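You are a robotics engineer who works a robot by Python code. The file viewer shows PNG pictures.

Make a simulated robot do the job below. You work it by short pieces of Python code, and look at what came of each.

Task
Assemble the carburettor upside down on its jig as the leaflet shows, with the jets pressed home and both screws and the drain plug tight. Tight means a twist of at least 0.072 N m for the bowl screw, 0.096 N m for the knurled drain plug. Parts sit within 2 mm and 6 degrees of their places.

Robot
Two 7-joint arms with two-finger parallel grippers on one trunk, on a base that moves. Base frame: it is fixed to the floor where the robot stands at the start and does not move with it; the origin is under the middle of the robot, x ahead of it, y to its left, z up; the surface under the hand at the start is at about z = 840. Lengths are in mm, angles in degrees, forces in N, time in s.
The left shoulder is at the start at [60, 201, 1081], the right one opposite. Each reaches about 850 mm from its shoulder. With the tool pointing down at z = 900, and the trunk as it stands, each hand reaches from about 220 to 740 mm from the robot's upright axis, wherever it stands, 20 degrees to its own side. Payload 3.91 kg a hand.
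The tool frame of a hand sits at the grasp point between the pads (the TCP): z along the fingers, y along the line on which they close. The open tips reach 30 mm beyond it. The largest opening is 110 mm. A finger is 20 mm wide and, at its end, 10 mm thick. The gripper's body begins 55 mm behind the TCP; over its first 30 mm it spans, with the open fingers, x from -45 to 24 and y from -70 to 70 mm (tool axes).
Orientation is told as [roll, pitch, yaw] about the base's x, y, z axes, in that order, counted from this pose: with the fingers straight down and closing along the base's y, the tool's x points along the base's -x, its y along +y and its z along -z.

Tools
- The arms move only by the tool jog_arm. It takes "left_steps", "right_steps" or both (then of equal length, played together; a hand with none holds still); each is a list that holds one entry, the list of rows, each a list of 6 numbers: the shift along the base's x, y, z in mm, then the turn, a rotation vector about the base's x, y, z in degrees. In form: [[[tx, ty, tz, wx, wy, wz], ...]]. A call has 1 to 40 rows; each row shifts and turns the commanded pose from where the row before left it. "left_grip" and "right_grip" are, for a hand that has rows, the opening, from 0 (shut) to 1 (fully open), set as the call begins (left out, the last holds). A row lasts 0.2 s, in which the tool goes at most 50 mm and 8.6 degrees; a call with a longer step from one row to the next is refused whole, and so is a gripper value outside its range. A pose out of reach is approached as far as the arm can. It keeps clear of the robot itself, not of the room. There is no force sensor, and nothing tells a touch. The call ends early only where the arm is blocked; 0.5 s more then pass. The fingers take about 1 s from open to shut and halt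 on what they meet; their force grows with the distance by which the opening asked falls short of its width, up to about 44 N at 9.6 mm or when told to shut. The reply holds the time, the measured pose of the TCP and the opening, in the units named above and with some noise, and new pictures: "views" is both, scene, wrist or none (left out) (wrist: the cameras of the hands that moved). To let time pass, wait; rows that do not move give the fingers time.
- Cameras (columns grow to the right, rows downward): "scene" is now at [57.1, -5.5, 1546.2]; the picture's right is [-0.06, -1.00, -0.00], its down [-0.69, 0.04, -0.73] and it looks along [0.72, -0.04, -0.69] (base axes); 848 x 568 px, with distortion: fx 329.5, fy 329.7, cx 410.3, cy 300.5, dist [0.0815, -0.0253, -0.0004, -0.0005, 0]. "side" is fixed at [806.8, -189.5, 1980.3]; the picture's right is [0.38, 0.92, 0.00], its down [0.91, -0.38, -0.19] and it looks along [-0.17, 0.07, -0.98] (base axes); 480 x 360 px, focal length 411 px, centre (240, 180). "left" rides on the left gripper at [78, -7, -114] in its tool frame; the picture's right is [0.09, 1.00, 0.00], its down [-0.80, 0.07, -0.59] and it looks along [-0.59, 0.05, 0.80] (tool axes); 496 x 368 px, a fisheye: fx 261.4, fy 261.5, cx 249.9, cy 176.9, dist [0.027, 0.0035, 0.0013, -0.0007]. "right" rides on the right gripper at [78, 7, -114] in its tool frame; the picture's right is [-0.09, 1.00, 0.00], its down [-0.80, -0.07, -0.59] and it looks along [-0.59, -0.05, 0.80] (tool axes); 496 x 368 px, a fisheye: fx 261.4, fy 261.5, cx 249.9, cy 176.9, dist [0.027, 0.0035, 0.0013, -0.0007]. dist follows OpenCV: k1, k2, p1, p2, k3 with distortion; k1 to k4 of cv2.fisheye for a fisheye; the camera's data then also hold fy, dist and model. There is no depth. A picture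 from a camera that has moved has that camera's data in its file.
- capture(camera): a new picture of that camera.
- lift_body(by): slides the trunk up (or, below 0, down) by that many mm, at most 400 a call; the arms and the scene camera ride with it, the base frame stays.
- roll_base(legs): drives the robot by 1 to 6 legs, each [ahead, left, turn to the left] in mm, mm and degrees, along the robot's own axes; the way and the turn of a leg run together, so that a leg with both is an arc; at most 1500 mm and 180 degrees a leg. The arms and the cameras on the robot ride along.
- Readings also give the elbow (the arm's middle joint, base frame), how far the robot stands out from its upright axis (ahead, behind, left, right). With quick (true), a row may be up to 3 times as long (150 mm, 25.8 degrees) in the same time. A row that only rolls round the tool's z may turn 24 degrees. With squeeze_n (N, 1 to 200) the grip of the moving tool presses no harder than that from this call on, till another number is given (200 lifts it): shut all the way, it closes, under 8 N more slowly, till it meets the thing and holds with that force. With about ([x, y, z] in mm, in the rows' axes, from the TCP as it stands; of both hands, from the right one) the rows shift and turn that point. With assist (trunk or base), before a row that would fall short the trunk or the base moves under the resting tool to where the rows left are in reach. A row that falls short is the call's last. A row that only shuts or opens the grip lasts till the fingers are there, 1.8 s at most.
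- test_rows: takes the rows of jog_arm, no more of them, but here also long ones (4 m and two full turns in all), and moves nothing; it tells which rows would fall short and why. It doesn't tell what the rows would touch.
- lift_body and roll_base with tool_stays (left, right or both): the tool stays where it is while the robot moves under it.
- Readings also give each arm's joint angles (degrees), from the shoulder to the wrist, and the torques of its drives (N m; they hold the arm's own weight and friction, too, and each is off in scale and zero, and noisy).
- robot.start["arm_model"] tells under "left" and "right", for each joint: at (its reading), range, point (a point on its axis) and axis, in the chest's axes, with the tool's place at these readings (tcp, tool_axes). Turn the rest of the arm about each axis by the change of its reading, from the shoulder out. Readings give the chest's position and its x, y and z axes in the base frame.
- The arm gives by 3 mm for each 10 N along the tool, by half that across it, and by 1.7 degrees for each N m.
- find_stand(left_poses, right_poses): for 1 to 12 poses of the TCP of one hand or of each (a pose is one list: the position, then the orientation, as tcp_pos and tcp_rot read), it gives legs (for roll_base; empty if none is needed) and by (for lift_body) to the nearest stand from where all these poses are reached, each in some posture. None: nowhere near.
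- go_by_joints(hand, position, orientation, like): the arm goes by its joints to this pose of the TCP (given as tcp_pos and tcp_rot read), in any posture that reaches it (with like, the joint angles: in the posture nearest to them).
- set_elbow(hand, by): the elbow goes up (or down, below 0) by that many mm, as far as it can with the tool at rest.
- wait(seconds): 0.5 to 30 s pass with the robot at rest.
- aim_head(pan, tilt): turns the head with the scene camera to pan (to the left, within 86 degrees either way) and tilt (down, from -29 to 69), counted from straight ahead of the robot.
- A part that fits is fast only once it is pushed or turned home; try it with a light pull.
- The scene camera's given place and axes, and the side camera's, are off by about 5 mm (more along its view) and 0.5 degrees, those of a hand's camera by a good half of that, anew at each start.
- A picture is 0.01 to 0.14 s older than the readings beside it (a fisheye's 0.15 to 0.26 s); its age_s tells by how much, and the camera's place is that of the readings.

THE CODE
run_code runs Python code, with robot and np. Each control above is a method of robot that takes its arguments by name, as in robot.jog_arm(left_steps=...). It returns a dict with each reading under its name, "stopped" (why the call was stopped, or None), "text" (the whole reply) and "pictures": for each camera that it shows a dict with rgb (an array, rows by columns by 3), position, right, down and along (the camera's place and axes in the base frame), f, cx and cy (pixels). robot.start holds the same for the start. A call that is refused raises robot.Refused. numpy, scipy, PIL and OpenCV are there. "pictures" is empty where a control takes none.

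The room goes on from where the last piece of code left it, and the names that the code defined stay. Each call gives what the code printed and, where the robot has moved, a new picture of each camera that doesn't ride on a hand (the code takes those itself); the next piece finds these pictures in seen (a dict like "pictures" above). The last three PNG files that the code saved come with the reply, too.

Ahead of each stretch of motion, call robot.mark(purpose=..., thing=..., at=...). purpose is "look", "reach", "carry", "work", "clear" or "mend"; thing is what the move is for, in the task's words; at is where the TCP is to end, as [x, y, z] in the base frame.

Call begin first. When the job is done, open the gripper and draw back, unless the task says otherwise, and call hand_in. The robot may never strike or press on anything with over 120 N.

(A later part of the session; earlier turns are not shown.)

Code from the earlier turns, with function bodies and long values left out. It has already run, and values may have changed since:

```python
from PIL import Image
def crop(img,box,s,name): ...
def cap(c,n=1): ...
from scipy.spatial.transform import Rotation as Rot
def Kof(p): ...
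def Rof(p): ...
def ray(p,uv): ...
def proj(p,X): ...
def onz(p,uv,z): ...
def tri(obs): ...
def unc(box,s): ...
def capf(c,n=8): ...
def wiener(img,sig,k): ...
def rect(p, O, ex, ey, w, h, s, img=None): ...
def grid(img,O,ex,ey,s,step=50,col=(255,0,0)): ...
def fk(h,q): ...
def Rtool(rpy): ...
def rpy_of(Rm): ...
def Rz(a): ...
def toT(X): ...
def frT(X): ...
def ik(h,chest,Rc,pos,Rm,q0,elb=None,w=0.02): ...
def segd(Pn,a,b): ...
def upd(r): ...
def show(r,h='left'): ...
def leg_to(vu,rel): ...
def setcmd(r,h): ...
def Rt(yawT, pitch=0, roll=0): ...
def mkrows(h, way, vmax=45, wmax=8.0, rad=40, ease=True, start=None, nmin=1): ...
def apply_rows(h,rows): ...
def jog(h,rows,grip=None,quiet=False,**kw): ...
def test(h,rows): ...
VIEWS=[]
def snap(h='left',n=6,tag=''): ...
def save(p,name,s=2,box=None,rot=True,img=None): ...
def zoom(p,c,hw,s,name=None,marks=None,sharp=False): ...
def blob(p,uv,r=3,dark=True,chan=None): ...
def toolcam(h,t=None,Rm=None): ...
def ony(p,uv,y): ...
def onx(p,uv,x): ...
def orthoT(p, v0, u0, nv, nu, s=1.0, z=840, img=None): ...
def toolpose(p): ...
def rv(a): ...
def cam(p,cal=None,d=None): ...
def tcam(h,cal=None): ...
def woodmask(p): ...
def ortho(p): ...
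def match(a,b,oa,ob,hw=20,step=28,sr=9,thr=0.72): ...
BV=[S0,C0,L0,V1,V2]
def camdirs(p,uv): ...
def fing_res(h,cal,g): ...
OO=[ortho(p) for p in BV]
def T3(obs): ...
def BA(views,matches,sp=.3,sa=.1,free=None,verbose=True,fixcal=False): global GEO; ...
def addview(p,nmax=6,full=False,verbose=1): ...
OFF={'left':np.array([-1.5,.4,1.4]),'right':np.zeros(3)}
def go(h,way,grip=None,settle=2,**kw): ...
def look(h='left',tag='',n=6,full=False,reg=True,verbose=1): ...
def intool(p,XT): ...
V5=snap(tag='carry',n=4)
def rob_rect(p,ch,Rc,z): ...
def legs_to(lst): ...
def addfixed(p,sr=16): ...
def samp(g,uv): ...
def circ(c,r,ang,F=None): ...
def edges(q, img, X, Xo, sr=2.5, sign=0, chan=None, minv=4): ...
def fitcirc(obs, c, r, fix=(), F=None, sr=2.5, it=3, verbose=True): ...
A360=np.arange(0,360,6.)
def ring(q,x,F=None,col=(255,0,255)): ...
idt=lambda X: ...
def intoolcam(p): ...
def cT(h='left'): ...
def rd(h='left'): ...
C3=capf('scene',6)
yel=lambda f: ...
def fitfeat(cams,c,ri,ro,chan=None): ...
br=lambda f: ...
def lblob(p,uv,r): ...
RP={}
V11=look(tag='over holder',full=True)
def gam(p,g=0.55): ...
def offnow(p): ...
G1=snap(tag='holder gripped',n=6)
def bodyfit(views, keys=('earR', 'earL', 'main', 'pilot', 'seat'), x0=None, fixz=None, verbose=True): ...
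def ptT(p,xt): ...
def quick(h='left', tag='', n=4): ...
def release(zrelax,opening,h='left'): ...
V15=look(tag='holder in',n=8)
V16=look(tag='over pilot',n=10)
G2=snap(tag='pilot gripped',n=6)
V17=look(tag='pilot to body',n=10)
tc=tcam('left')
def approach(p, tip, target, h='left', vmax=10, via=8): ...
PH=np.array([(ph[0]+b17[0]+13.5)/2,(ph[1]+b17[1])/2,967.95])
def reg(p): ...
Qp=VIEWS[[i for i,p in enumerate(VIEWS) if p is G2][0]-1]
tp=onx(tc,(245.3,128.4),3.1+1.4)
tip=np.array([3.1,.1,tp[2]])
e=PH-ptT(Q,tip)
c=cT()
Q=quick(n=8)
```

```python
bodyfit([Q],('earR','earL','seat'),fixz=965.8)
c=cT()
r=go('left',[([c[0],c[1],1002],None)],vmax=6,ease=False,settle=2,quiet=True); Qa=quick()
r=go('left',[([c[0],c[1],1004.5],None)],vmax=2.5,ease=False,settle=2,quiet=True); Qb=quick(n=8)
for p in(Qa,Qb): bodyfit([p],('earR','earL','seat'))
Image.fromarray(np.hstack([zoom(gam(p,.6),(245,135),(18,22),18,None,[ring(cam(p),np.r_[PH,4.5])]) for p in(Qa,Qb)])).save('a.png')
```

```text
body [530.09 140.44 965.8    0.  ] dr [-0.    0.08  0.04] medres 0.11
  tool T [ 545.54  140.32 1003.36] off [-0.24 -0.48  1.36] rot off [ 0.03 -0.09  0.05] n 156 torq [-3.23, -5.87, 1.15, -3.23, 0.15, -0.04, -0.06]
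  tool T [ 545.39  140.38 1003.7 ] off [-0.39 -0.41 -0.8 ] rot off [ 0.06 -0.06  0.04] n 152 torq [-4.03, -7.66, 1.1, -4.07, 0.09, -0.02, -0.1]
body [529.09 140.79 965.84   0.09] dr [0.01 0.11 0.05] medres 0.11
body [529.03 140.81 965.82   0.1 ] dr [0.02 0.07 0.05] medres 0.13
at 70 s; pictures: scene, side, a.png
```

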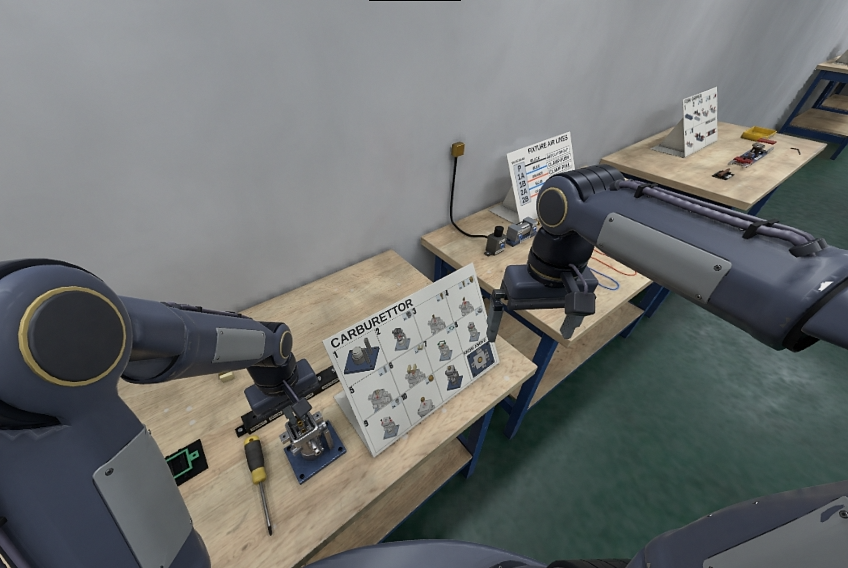

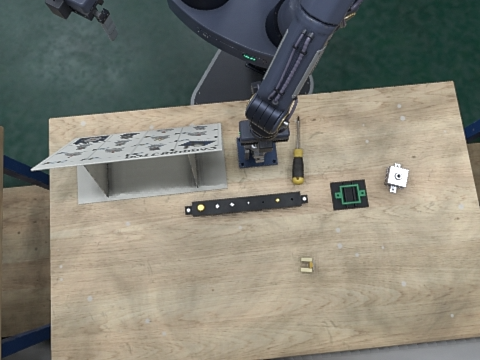

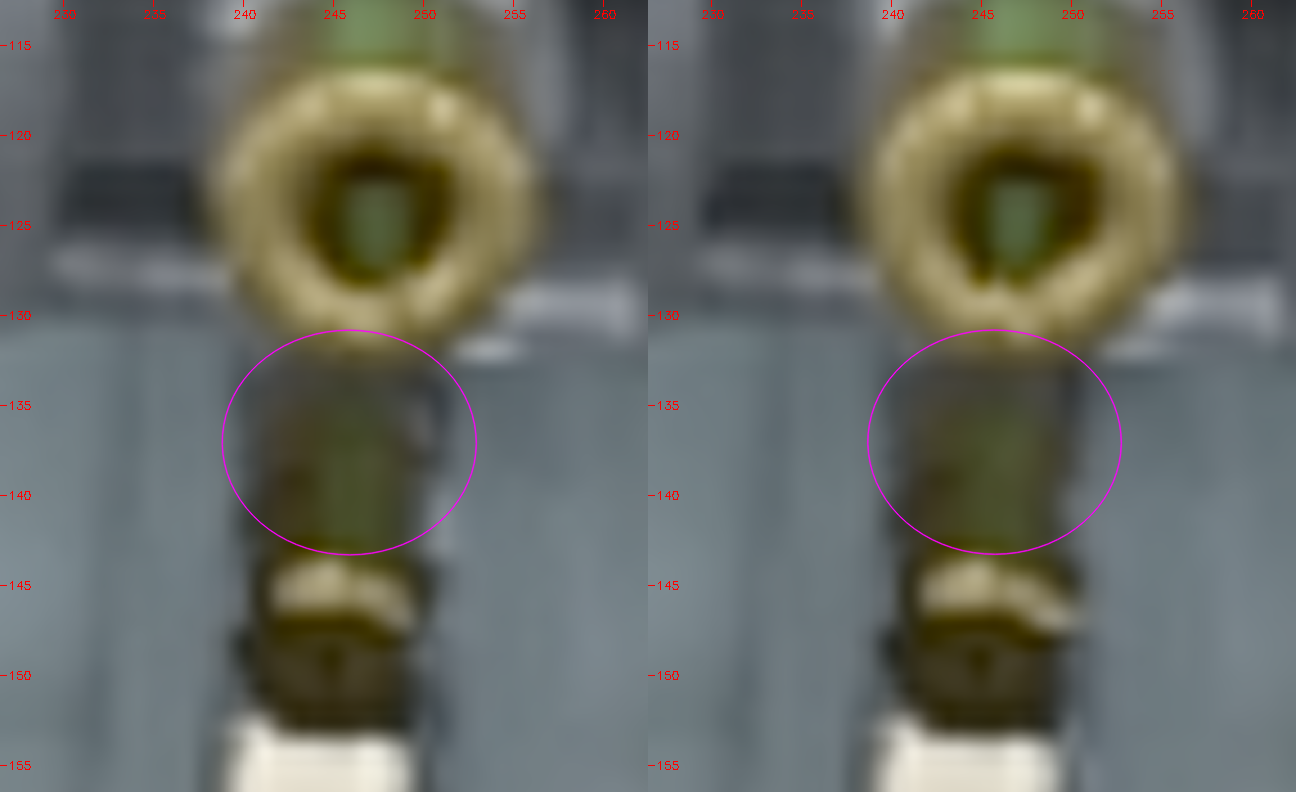

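```python
robot.mark(purpose='clear',thing='pilot jet',at=frT([556,141,1036]).tolist())
c=cT(); go('left',[([c[0],c[1],1001.5],None)],vmax=6,ease=False,settle=0,quiet=True)
jog('left',np.zeros((1,6)),grip=17,quiet=True)
r=go('left',[([c[0],c[1],1028],None),([556,141,1036],None)],vmax=25,rad=10,quiet=True)
V18=look(tag='pilot in',n=8); q=cam(V18)
BJ=bodyfit([V18,V17,V15],('earR','earL','seat'))
HT=fitcirc([(cam(p),A360,-1,yel) for p in(V18,V17,V15,Qa,Qb)],[BJ[0],BJ[1],978],5.2,sr=2)
PT=fitcirc([(q,A360,-1,yel)],[BJ[0]+13.5,BJ[1],982.6],3.45,fix='xr',sr=2)
zoom(gam(V18,.8),(246,92),(30,30),14,'a.png',[ring(q,HT),ring(q,PT)])
j=RP['main']; tg=np.array([j[0]-2,j[1],894.7]); OFF['left']=np.array([-.2,-.6,1.1])
robot.mark(purpose='reach',thing='main jet',at=frT(tg).tolist())
r=go('left',[([tg[0]-12,tg[1]-4,1012],None),(tg+[0,0,20]-OFF['left'],None)],rad=50,quiet=True)
V19=look(tag='over main',n=10); q=cam(V19)
zoom(gam(V19,.7),(245,132),(25,20),18,'b.png',[proj(q,frT(j))])
```

```text
matches [65, 67, 62, 57, 55, 57, 64]
  view pilot in dT [-0.16  0.75 -1.95] [-0.08 -0.08 -0.01] sd [0.07 0.07 0.07 0.01 0.02 0.01]
median res 0.37
tool T [ 554.99  141.15 1035.79] (read [ 555.15  140.4  1037.73] ) off [-1.01  0.15 -0.21] rot off [ 0.04 -0.17  0.04]
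body [528.85 140.91 966.03  -0.  ] dr [0.15 0.1  0.1 ] medres 0.12
circle [528.47 140.74 978.39   5.05] n [60, 60, 60, 60, 60] medres 0.11
circle [542.35 140.98 979.93   3.45] n [60] medres 0.23
matches [40, 31, 37, 26, 16, 13, 47]
  view over main dT [ 1.54 -0.22 -1.72] [-0.02 -0.05  0.07] sd [0.04 0.05 0.04 0.01 0.02 0.01]
median res 0.49
tool T [676.37 175.99 913.46] (read [674.83 176.21 915.18] ) off [-0.75 -0.04 -0.14] rot off [ 0.08 -0.1   0.07]
at 75 s; pictures: scene, side, a.png, b.png
```

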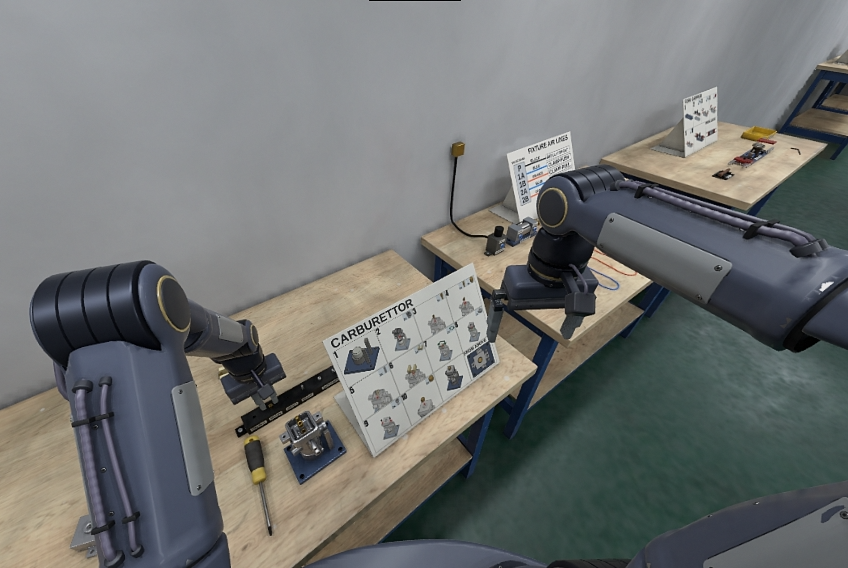

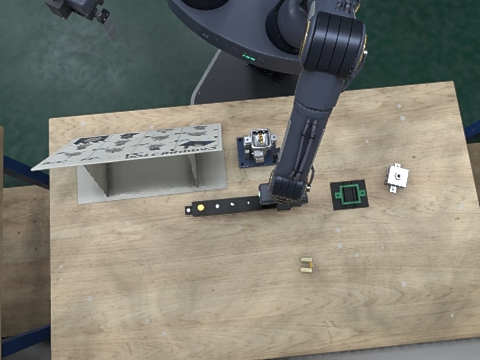

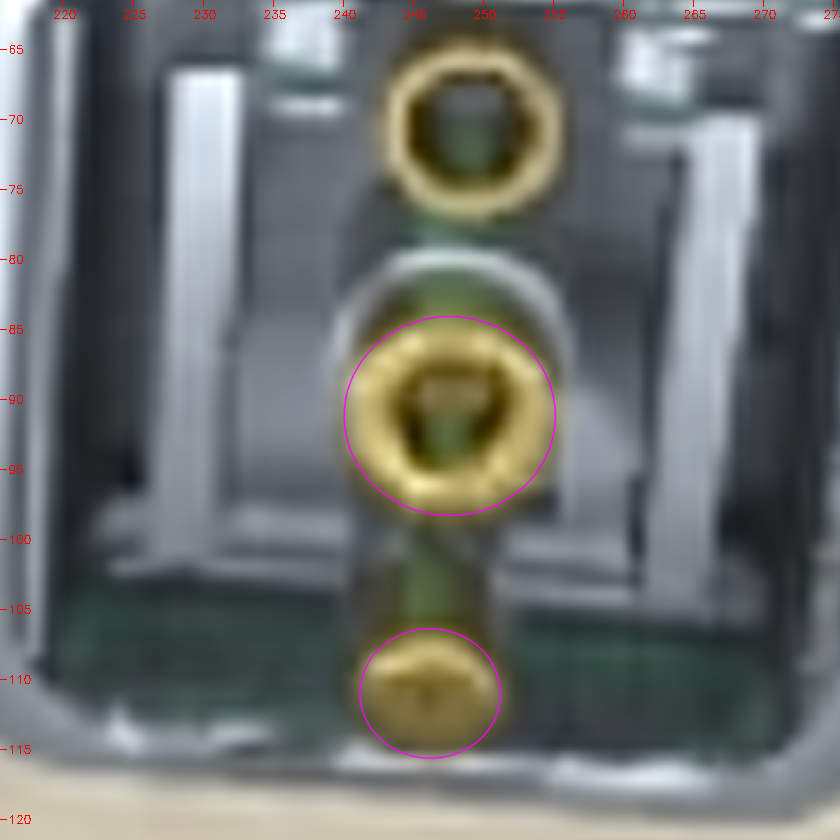

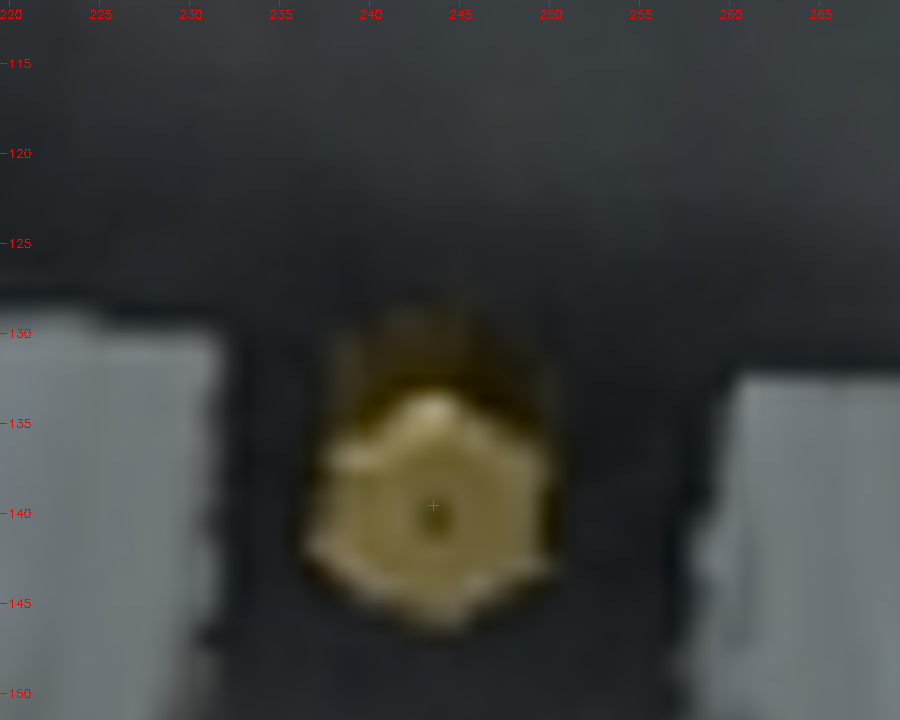

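```python
print('pilot top',T3([(V18,(246.0,110.8)),(Qb,(244.9,149.3))]),'in rack',T3([(V16,(244.1,133.0)),(Qp,(244.9,147.9)),(V11,(135.2,126.3)),(V5,lblob(V5,(214,16.5),4.5))]))
print(toT(onx(cam(V18),(246.0,110.8),0)) if False else '', [toT(onz(cam(V18),(246.0,110.8),z)) for z in(981,982,983.5)])
mj=T3([(V19,(243.6,140.3)),(V16,(301.8,135.8)),(V11,(189.9,126.0)),(V5,lblob(V5,(246.3,2.5),4))]); print('main',mj); mj=mj[0]
offnow(V19); OFF['left']=(OFF['left']+[-.3,-.6,1.0])/2
tg=np.array([mj[0]-2,mj[1],894.8])
r=go('left',[(tg+[0,0,15]-OFF['left'],None),(tg-OFF['left'],None)],vmax=12,rad=5,quiet=True)
Q=quick(n=6); it_=intool(Q,mj); print('in tool',it_)
assert abs(it_[1])<.9
r=jog('left',np.zeros((1,6)),grip=0)
G3=quick(tag='main gripped',n=8); print(intool(G3,mj))
zoom(gam(G3,.6),(245,148),(18,20),20,'a.png',[proj(cam(G3),frT(mj))])
```

```text
pilot top (array([536.88, 140.27, 993.12]), array([-0.28, -0.01,  0.33,  0.01])) in rack (array([678.95, 135.68, 875.98]), array([-0.17,  0.47,  0.27, -0.2 ,  0.08, -0.25, -0.1 ,  0.03]))
 [array([541.73, 140.77, 981.  ]), array([541.33, 140.75, 982.  ]), array([540.73, 140.71, 983.5 ])]
main (array([679.4 , 175.47, 871.23]), array([ 0.  ,  0.01, -0.54,  0.13,  0.16,  0.12,  0.09, -0.27]))
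  tool T [677.89 175.35 895.55] off [-0.04 -0.44  1.18] rot off [ 0.1  -0.03  0.08] n 91 torq [-5.55, -14.04, 0.34, -3.26, 0.0, -0.06, -0.1]
in tool [-1.5   0.08 24.31]
left t 76.3 T [678.74 176.04 897.2 ] meas-cmd [0.81 0.25 2.83] [-0.   0.   0.1] w 7.8 q [-2.7, 48.2, -25.8, 95.4, -1.0, 34.2, 19.9] elb [ 511.  236. 1358.]
  tool T [677.68 175.67 895.37] off [-0.25 -0.12  1.  ] rot off [ 0.08 -0.04  0.07] n 91 torq [-5.84, -13.55, 0.52, -3.54, 0.04, 0.02, -0.09]
[-1.7  -0.24 24.14]
at 76 s; pictures: scene, side, a.png
```

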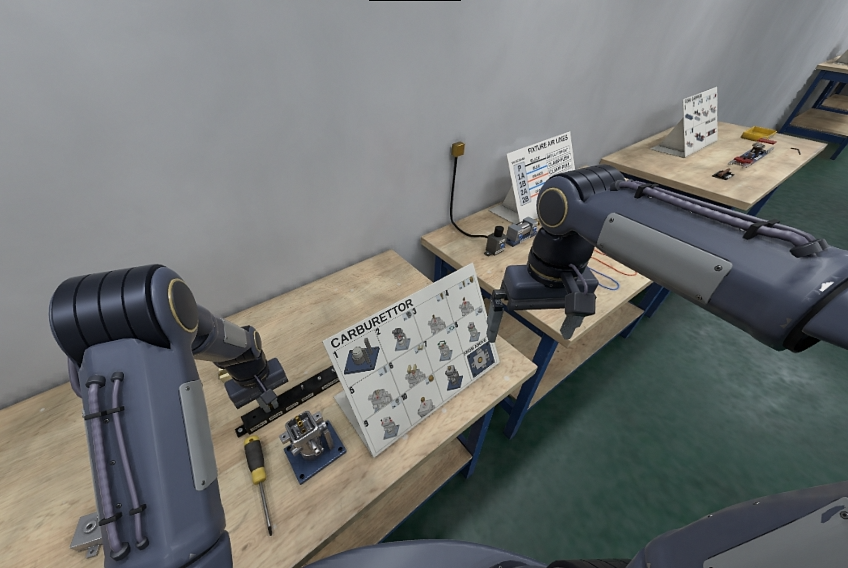

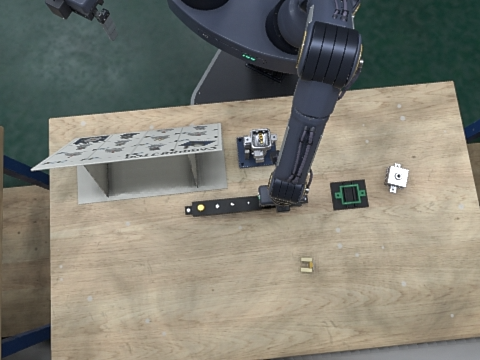

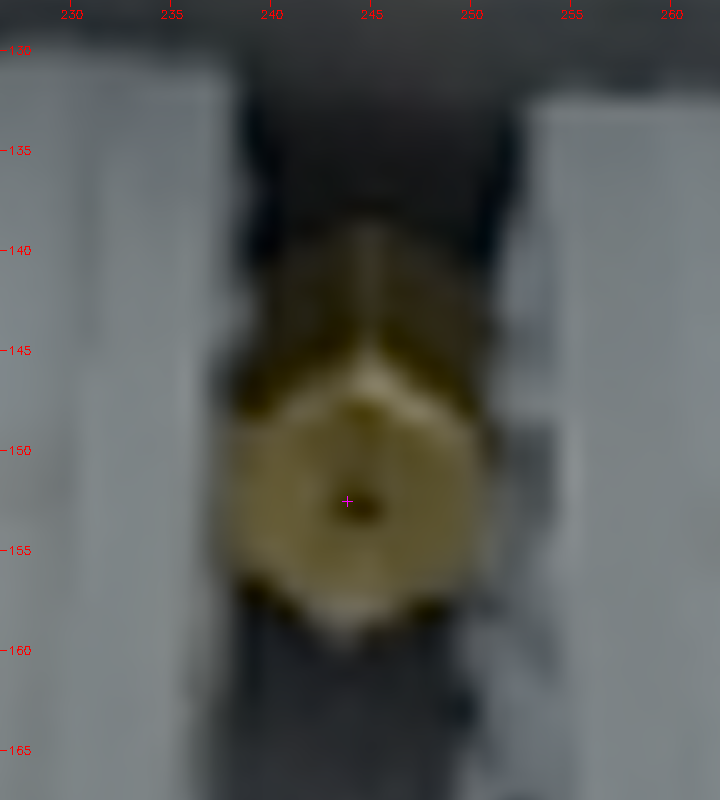

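```python
robot.mark(purpose='carry',thing='main jet',at=frT([527,140.8,1012]).tolist())
c=cT()
r=go('left',[(c+[0,0,22],None)],vmax=10,settle=0,quiet=True)
r=go('left',[(c+[0,0,85],None),([635,150,1042],None),([598,141,1044],None)],vmax=40,rad=50,quiet=True)
V20=look(tag='main to body',n=12); q=cam(V20)
b20=bodyfit([V20],('earR','earL','seat'),fixz=965.9)
P0=BJ[:3]+[13.5,0,0]
zoom(gam(V20,.8),(248,42),(28,32),15,'a.png',[ring(q,[P0[0],P0[1],968,4.5],col=(0,255,255)),ring(q,[P0[0],P0[1],982.7,3.45]),ring(q,[BJ[0],BJ[1],978,5.2])])
zoom(gam(V20,.7),(245,143),(18,22),20,'b.png')
```

```text
matches [71, 72, 54, 52, 52, 50, 111]
  view main to body dT [ 0.53  0.81 -1.77] [-0.01 -0.13 -0.05] sd [0.07 0.07 0.04 0.01 0.02 0.01]
median res 0.38
tool T [ 597.32  140.67 1044.59] (read [ 596.79  139.86 1046.37] ) off [-0.68 -0.33  0.59] rot off [ 0.14 -0.17  0.03]
body [528.71 140.84 965.9   -0.17] dr [0.15 0.21 0.02] medres 0.12
at 79 s; pictures: scene, side, a.png, b.png
```

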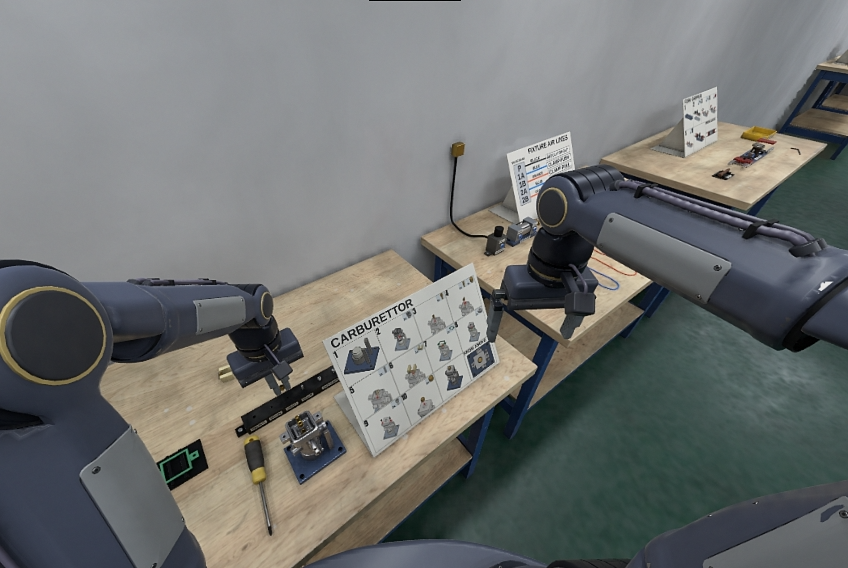

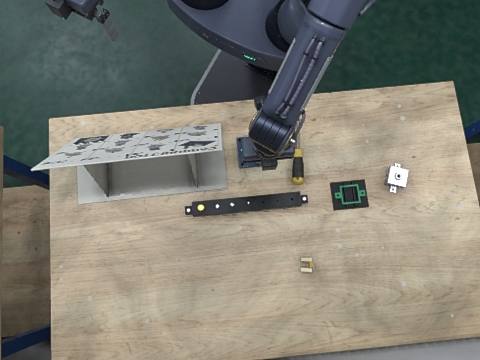

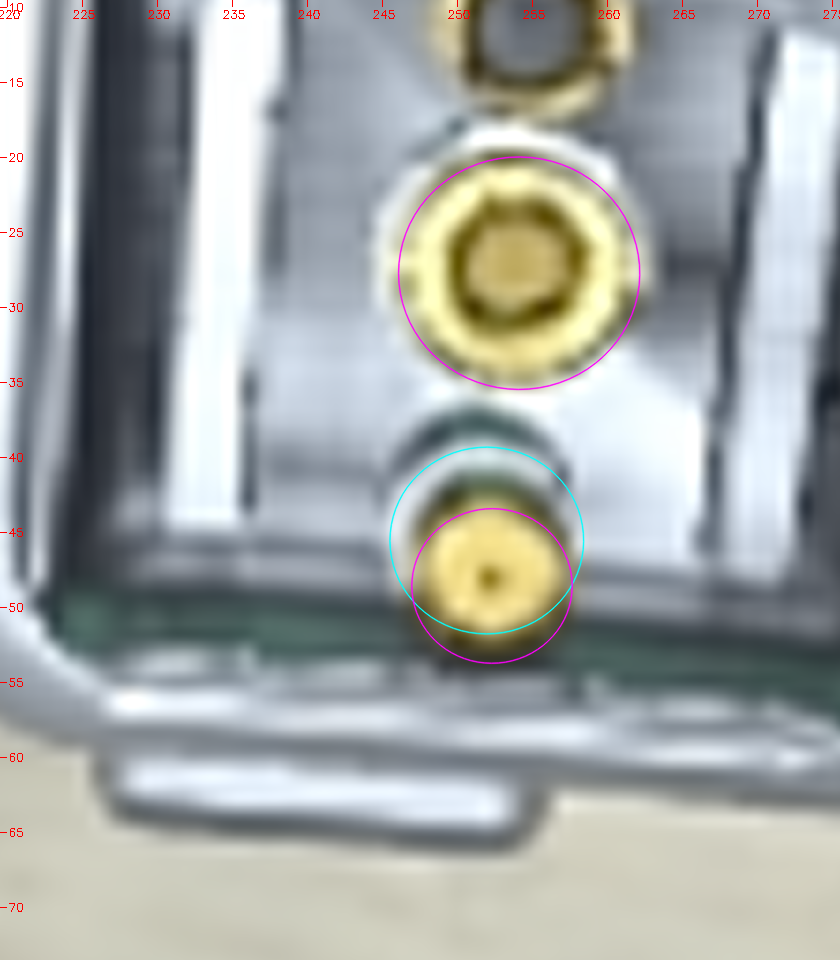

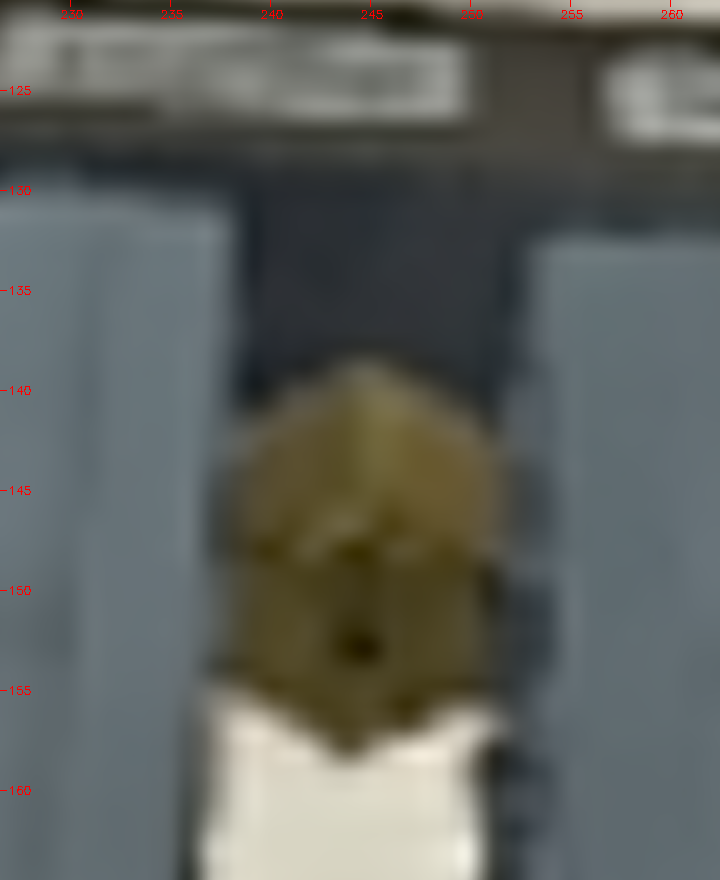

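```python
Cx=capf('scene',8); Cx['d']=C3['d'].copy()
tc=tcam('left'); print(onz(tc,(244.5,152.8),24.1),onx(tc,(244.7,138.3),-1.7+4.6))
t,Rw=cam(V20)['T']; q=cam(Cx)
zoom(gam(Cx,.8),proj(q,t+Rw@[-1.7,0,33])[0],(14,14),28,'b.png',[proj(q,t+Rw@[-1.7,0,z]) for z in(24,33.5,42)])
hb=fitcirc([(cam(V20),A360,1)],[528.5,140.7,978],2.9,fix='z',sr=1.5); ho=fitcirc([(cam(V20),A360,-1,yel)],[528.5,140.7,978],5.2,fix='z',sr=1.5)
tip=np.array([-1.75,0.05,41.]); HB=np.array([528.7,140.75,978.])
e=HB+[0,0,4]-ptT(V20,tip); c=cT()+e
r=go('left',[(c+[3,0,16],None),(c,None)],vmax=22,rad=14,quiet=True)
Q=quick(n=8); print('tip err',ptT(Q,tip)-HB); bodyfit([Q],('earR','earL','seat'),fixz=965.9)
zoom(gam(Q,.7),(245,138),(22,24),18,'a.png',[ring(cam(Q),np.r_[HB,2.9])])
```

```text
[-1.82  0.14 24.1 ] [ 2.9  -0.22 34.11]
circle [528.49 140.76 978.     3.13] n [60] medres 0.12
circle [528.68 140.7  978.     5.03] n [60] medres 0.12
  tool T [ 526.71  140.59 1023.23] off [-0.8  -0.34  0.83] rot off [ 0.15 -0.06  0.04] n 175 torq [-3.44, -6.73, 1.12, -4.23, 0.06, 0.03, -0.1]
tip err [-0.2   0.    4.23]
body [528.91 140.87 965.9   -0.01] dr [-0.02  0.02  0.09] medres 0.16
at 81 s; pictures: scene, side, b.png, a.png
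```

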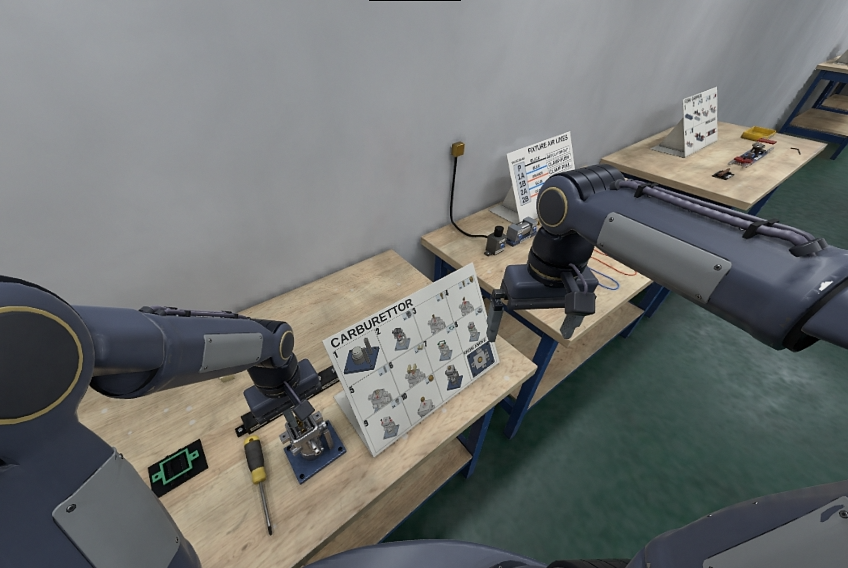

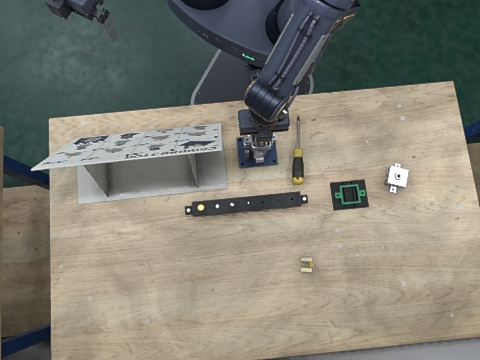

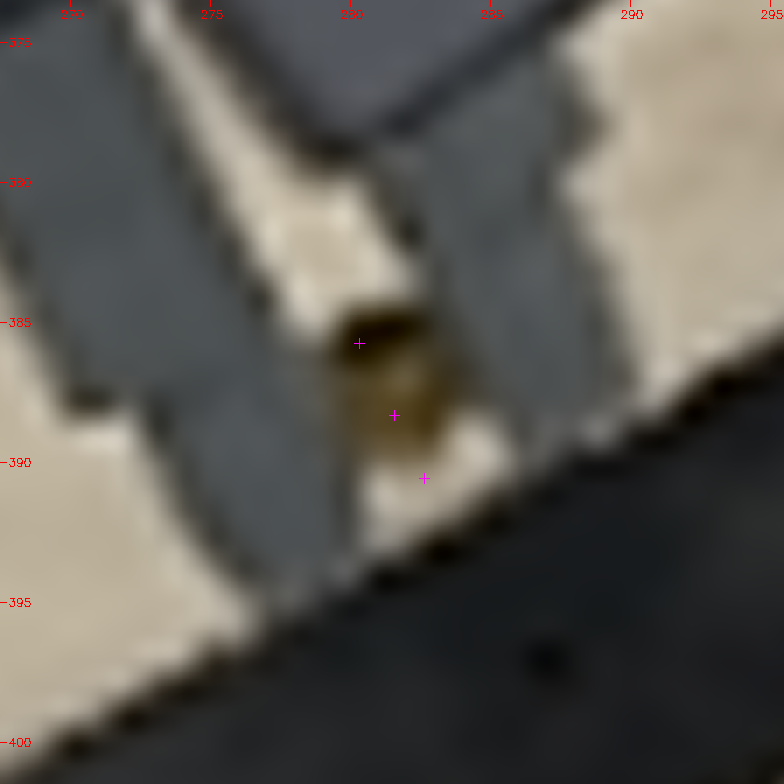

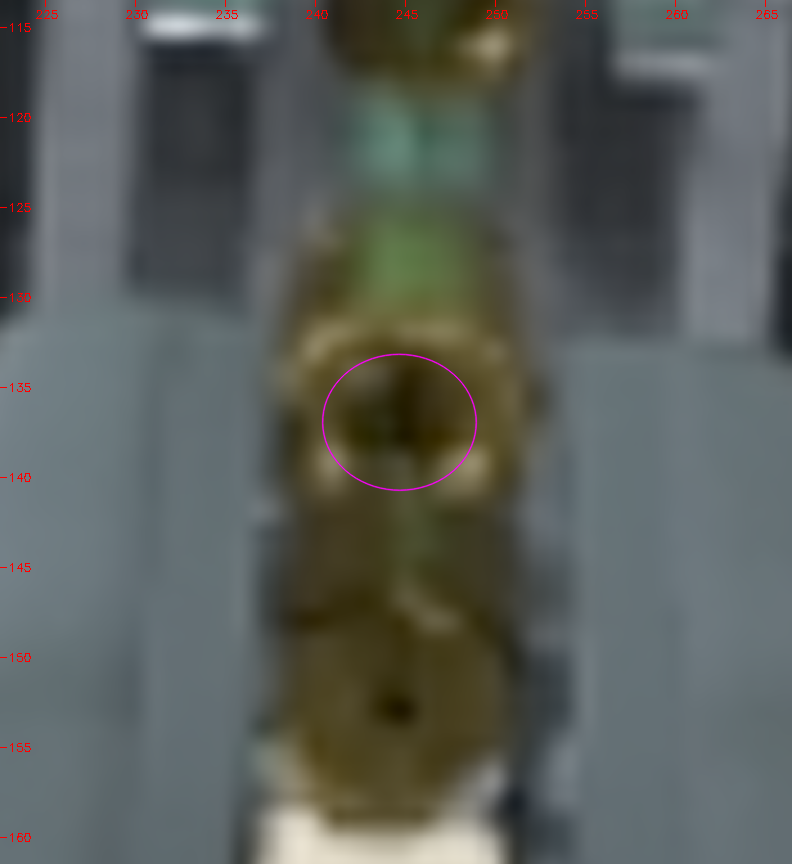

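```python
c=cT()+[.3,.1,0]
r=go('left',[(c+[0,0,-2],None),([c[0],c[1],1016.5],None)],vmax=3,rad=.5,ease=False,quiet=True); Q=quick(); e=HB+[.1,.05,0]-ptT(Q,tip); print(e)
c=cT()+[e[0]*.7,e[1]*.7,0]
robot.mark(purpose='work',thing='main jet',at=frT([527,140.8,1011.7]).tolist())
for z in (1011,1005.5,1000):
    r=go('left',[([c[0],c[1],z],None)],vmax=3,ease=False,settle=2,quiet=True); Q=quick(); print('   axis',ptT(Q,tip)-HB)
    if toT(cam(Q)['T'][0])[2]-z>6 and z>1010: break
bodyfit([Q],('earR','earL','seat'),fixz=965.9)
zoom(gam(Q,.7),(245,142),(22,24),18,'a.png',[ring(cam(Q),np.r_[HB,5.2])])
```

```text
tool T [ 527.04  140.95 1017.55] off [-0.77 -0.08  1.05] rot off [ 0.09 -0.07  0.08] n 161 torq [-3.87, -6.91, 1.09, -4.05, 0.05, 0.06, -0.09]
[-0.04 -0.27  1.45]
  tool T [ 527.42  140.4  1011.9 ] off [-0.37 -0.45  0.9 ] rot off [ 0.11 -0.05  0.07] n 159 torq [-3.89, -7.22, 1.2, -4.18, 0.08, -0.1, -0.08]
   axis [ 0.5  -0.22 -7.1 ]
  tool T [ 527.55  140.43 1010.98] off [-0.24 -0.41  5.48] rot off [ 0.06 -0.13  0.06] n 159 torq [-2.92, -4.08, 1.11, -2.28, 0.23, -0.47, -0.07]
   axis [ 0.69 -0.22 -8.01]
  tool T [ 527.5   140.3  1010.65] off [-0.28 -0.55 10.65] rot off [ 0.09 -0.28  0.07] n 159 torq [-1.59, -0.18, 1.17, 0.24, 0.41, -0.89, -0.09]
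   axis [ 0.75 -0.34 -8.34]
body [528.94 140.82 965.9   -0.01] dr [ 0.01 -0.04 -0.01] medres 0.09
at 85 s; pictures: scene, side, a.png
```

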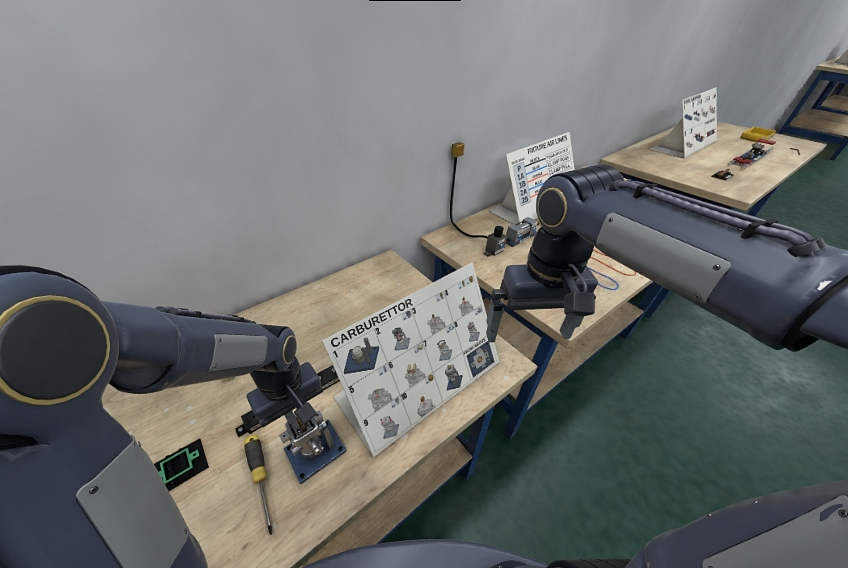

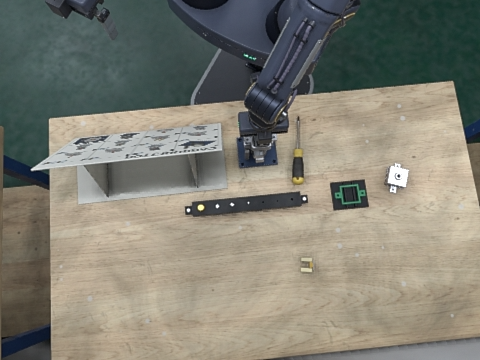

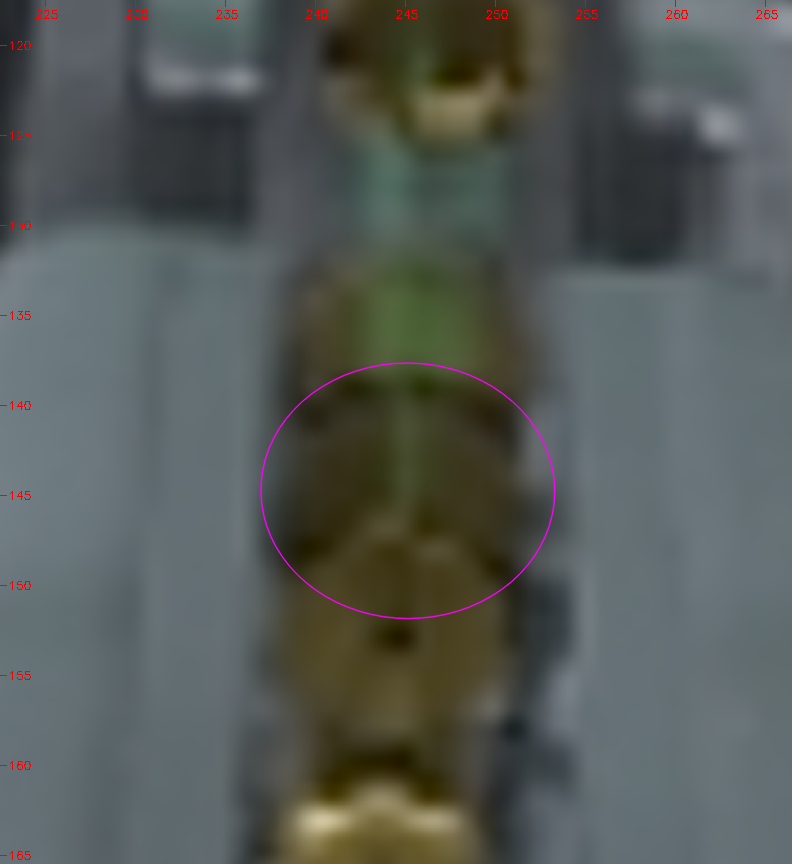

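```python
c=cT()
r=go('left',[([c[0],c[1],1012.8],None)],vmax=5,ease=False,settle=3,quiet=True); Q=quick(n=8)
bodyfit([Q],('earR','earL','seat'))
zoom(gam(Q,.7),(245,150),(22,26),18,'a.png',[ring(cam(Q),np.r_[HB,5.2])])
```

```text
tool T [ 527.1   140.64 1012.97] off [-0.69 -0.2   0.17] rot off [ 0.02 -0.14  0.07] n 159 torq [-3.89, -6.64, 1.2, -4.37, 0.08, 0.18, -0.1]
body [528.48 140.75 967.82   0.2 ] dr [0.05 0.05 0.08] medres 0.11
at 86 s; pictures: scene, side, a.png
```

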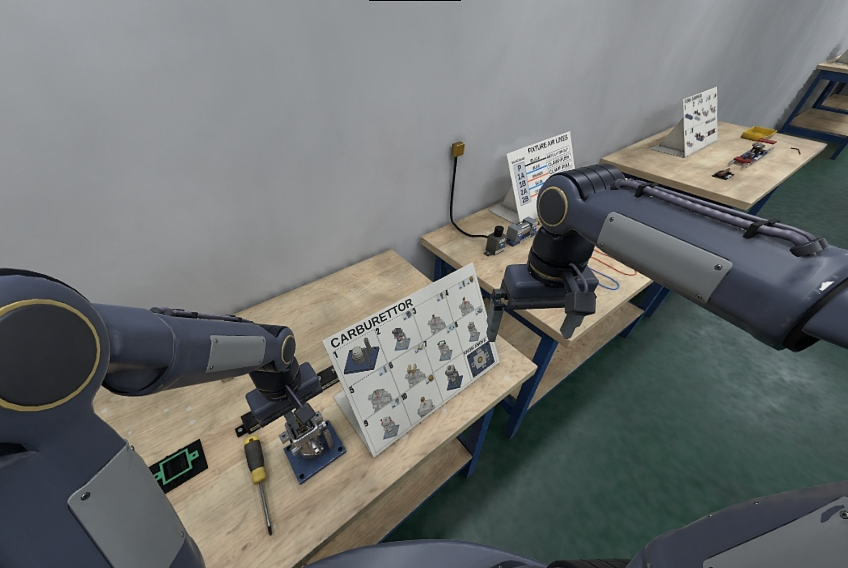

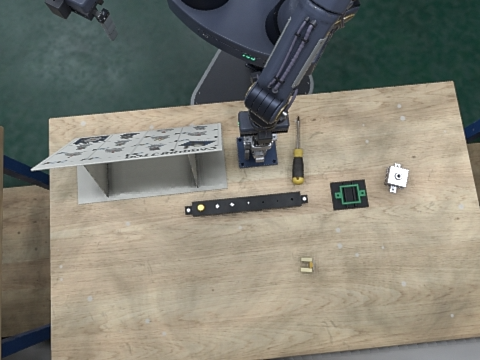

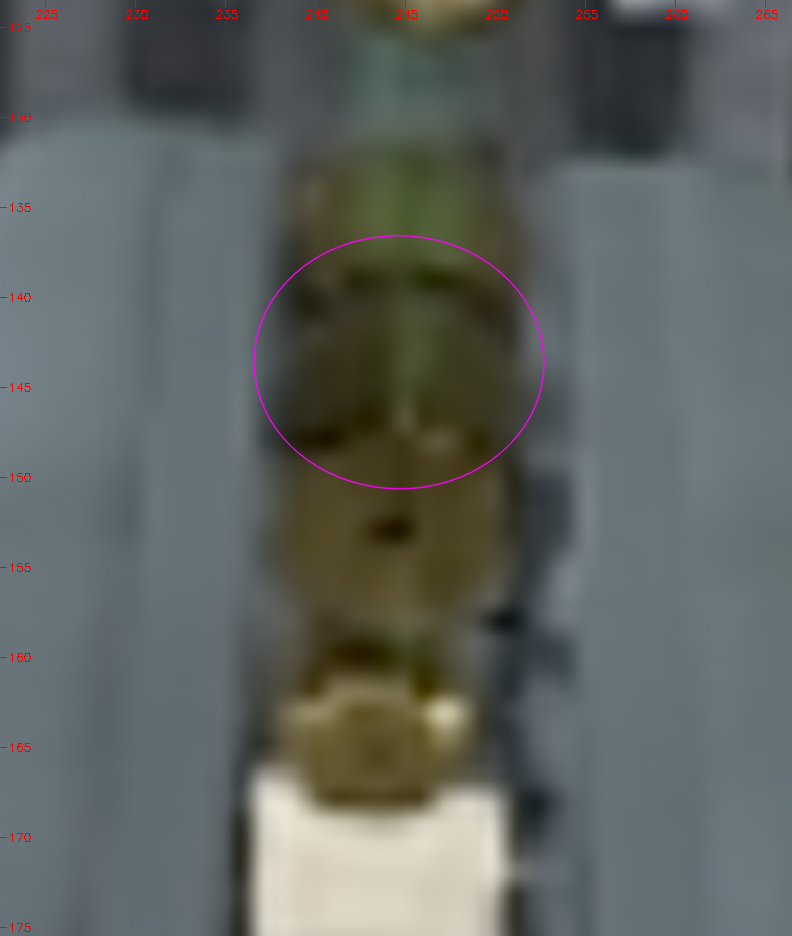

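```python
def onv(q,uv,v_):
    d=toT(ray(q,uv)[0]); P_=toT(q['position']); return P_+d*(v_-P_[0])/d[0]
print('pilot top (body raised 1.9)',onv(cam(Q),(243.4,165.2),528.48+13.5),'main top',onv(cam(Q),(244.2,152.9),528.48))
c=cT()
r=go('left',[([c[0]+.2,c[1],1008.5],None)],vmax=3,ease=False,settle=0,quiet=True)
robot.mark(purpose='clear',thing='main jet',at=frT([527,140.8,1010]).tolist())
jog('left',np.zeros((1,6)),grip=17,quiet=True)
Q=quick(n=12); b=bodyfit([Q],('earR','earL','seat'))
zoom(gam(Q,.7),(245,150),(22,26),18,'a.png',[ring(cam(Q),[b[0]+13.5,b[1],981,3.45]),ring(cam(Q),[b[0],b[1],978,5.2])])
```

```text
pilot top (body raised 1.9) [541.98 141.03 983.12] main top [528.48 140.58 989.85]
  tool T [ 527.56  139.83 1008.72] off [-0.42 -1.01  0.22] rot off [ 0.13 -0.11  0.05] n 160 torq [-3.75, -7.21, 0.87, -3.67, -0.01, -0.07, -0.09]
body [528.78 140.64 966.25   0.23] dr [-0.01  0.07 -0.14] medres 0.11
at 87 s; pictures: scene, side, a.png
```

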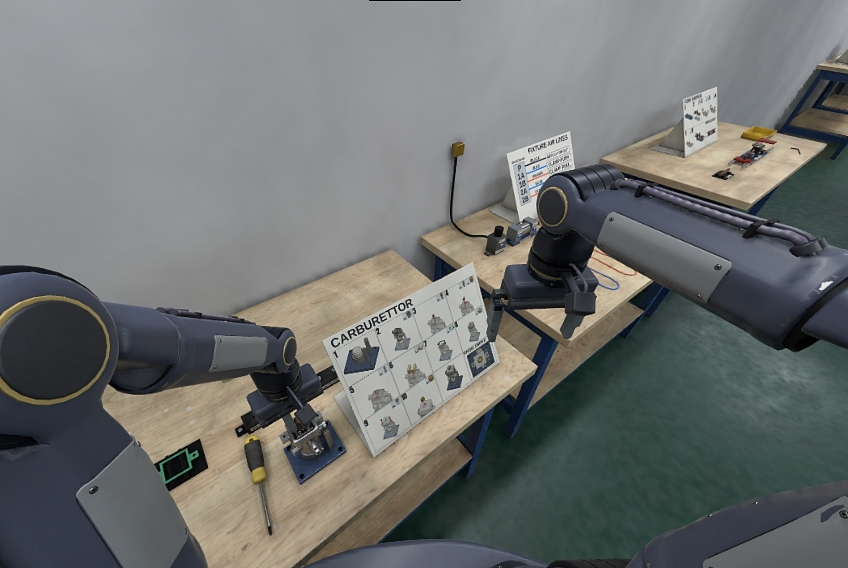

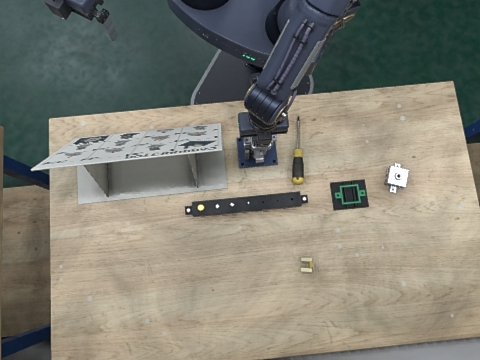

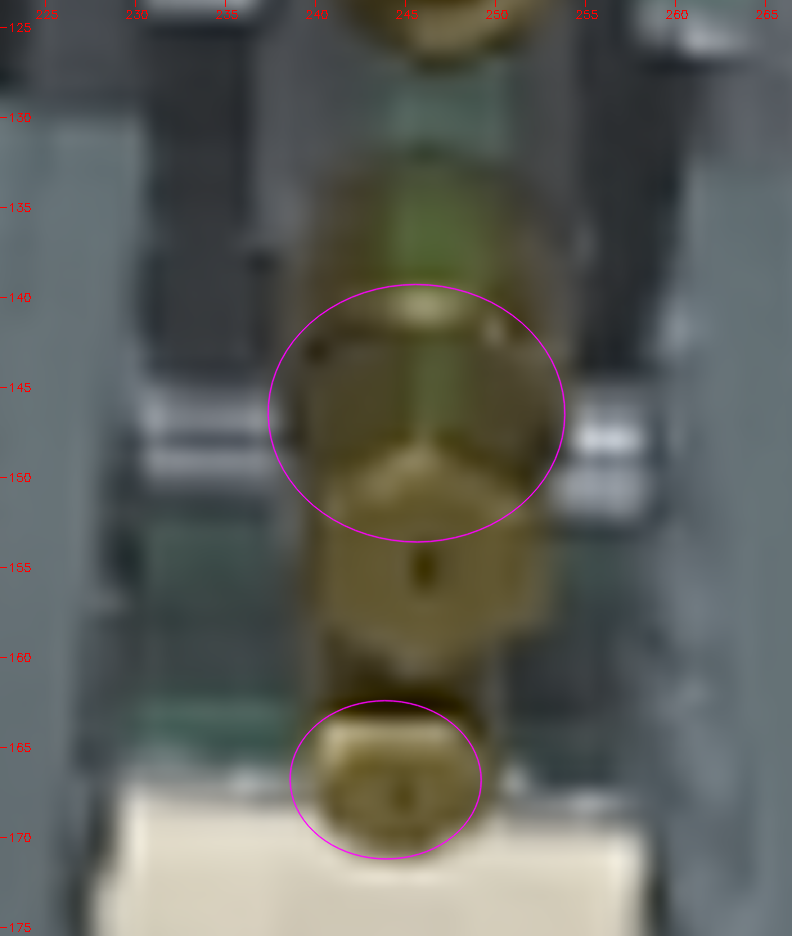

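```python
print('pilot top',onv(cam(Q),(244.8,167.7),b[0]+13.5),'main top',onv(cam(Q),(246,155.2),b[0]))
pu=onv(cam(Q),(244.8,167.7),b[0]+13.5)[1]
offnow(Q); OFF['left']=np.array([-.4,-.7,.7])
tg=np.array([b[0]+13.5+4,(pu+140.85)/2,1004.])
robot.mark(purpose='mend',thing='pilot jet',at=frT(tg).tolist())
r=go('left',[(tg+[-2,0,4]-OFF['left'],None),(tg-OFF['left'],None)],vmax=8,rad=3,quiet=True)
Q=quick(n=6); it_=intool(Q,[b[0]+13.5,tg[1],981.5]); print(it_)
if abs(it_[1])>.3: go('left',[(cT()+[0,it_[1],0],None)],settle=0,quiet=True)
r=jog('left',np.zeros((1,6)),grip=0)
Q1=quick(n=8); bodyfit([Q1],('earR','earL','seat'))
c=cT()
for dz in(-4.5,-9):
    r=go('left',[(c+[0,0,dz],None)],vmax=2.5,ease=False,settle=2,quiet=True); Q2=quick(n=6); bodyfit([Q2],('earR','earL','seat'))
Image.fromarray(np.hstack([zoom(gam(p,.6),(245,138),(16,24),18) for p in(Q1,Q2)])).save('a.png')
```

```text
pilot top [542.28 141.22 981.88] main top [528.78 140.92 988.37]
  tool T [ 546.19  141.08 1003.64] off [-0.48 -0.65  0.34] rot off [ 0.13 -0.1   0.03] n 151 torq [-4.21, -8.05, 0.76, -3.81, 0.02, -0.01, -0.06]
[ 3.95 -0.1  22.13]
left t 89.7 T [ 546.    139.91 1005.3 ] meas-cmd [-0.68 -1.82  2.  ] [0.1 0.  0.1] w 5.6 q [-29.7, 27.5, -32.6, 117.3, -9.1, 39.4, 40.6] elb [ 392.  271. 1452.]
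  tool T [ 546.3   140.84 1004.13] off [-0.38 -0.89  0.83] rot off [ 0.15 -0.08  0.04] n 153 torq [-3.74, -7.74, 0.81, -3.87, -0.01, 0.13, -0.1]
body [528.98 140.6  965.99   0.3 ] dr [0.03 0.09 0.  ] medres 0.14
  tool T [ 546.26  140.56 1004.12] off [-0.41 -1.17  5.32] rot off [ 0.11 -0.09  0.03] n 157 torq [-2.94, -4.59, 0.95, -2.2, 0.09, -0.3, -0.08]
body [529.01 140.59 965.98   0.37] dr [ 0.    0.   -0.01] medres 0.18
  tool T [ 546.21  140.63 1004.12] off [-0.47 -1.1   9.82] rot off [-0.05 -0.13  0.01] n 154 torq [-1.46, -1.94, 0.34, 0.23, 0.01, -0.26, -0.08]
body [528.95 140.55 965.98   0.33] dr [ 0.02  0.01 -0.02] medres 0.15
at 92 s; pictures: scene, side, a.png
```

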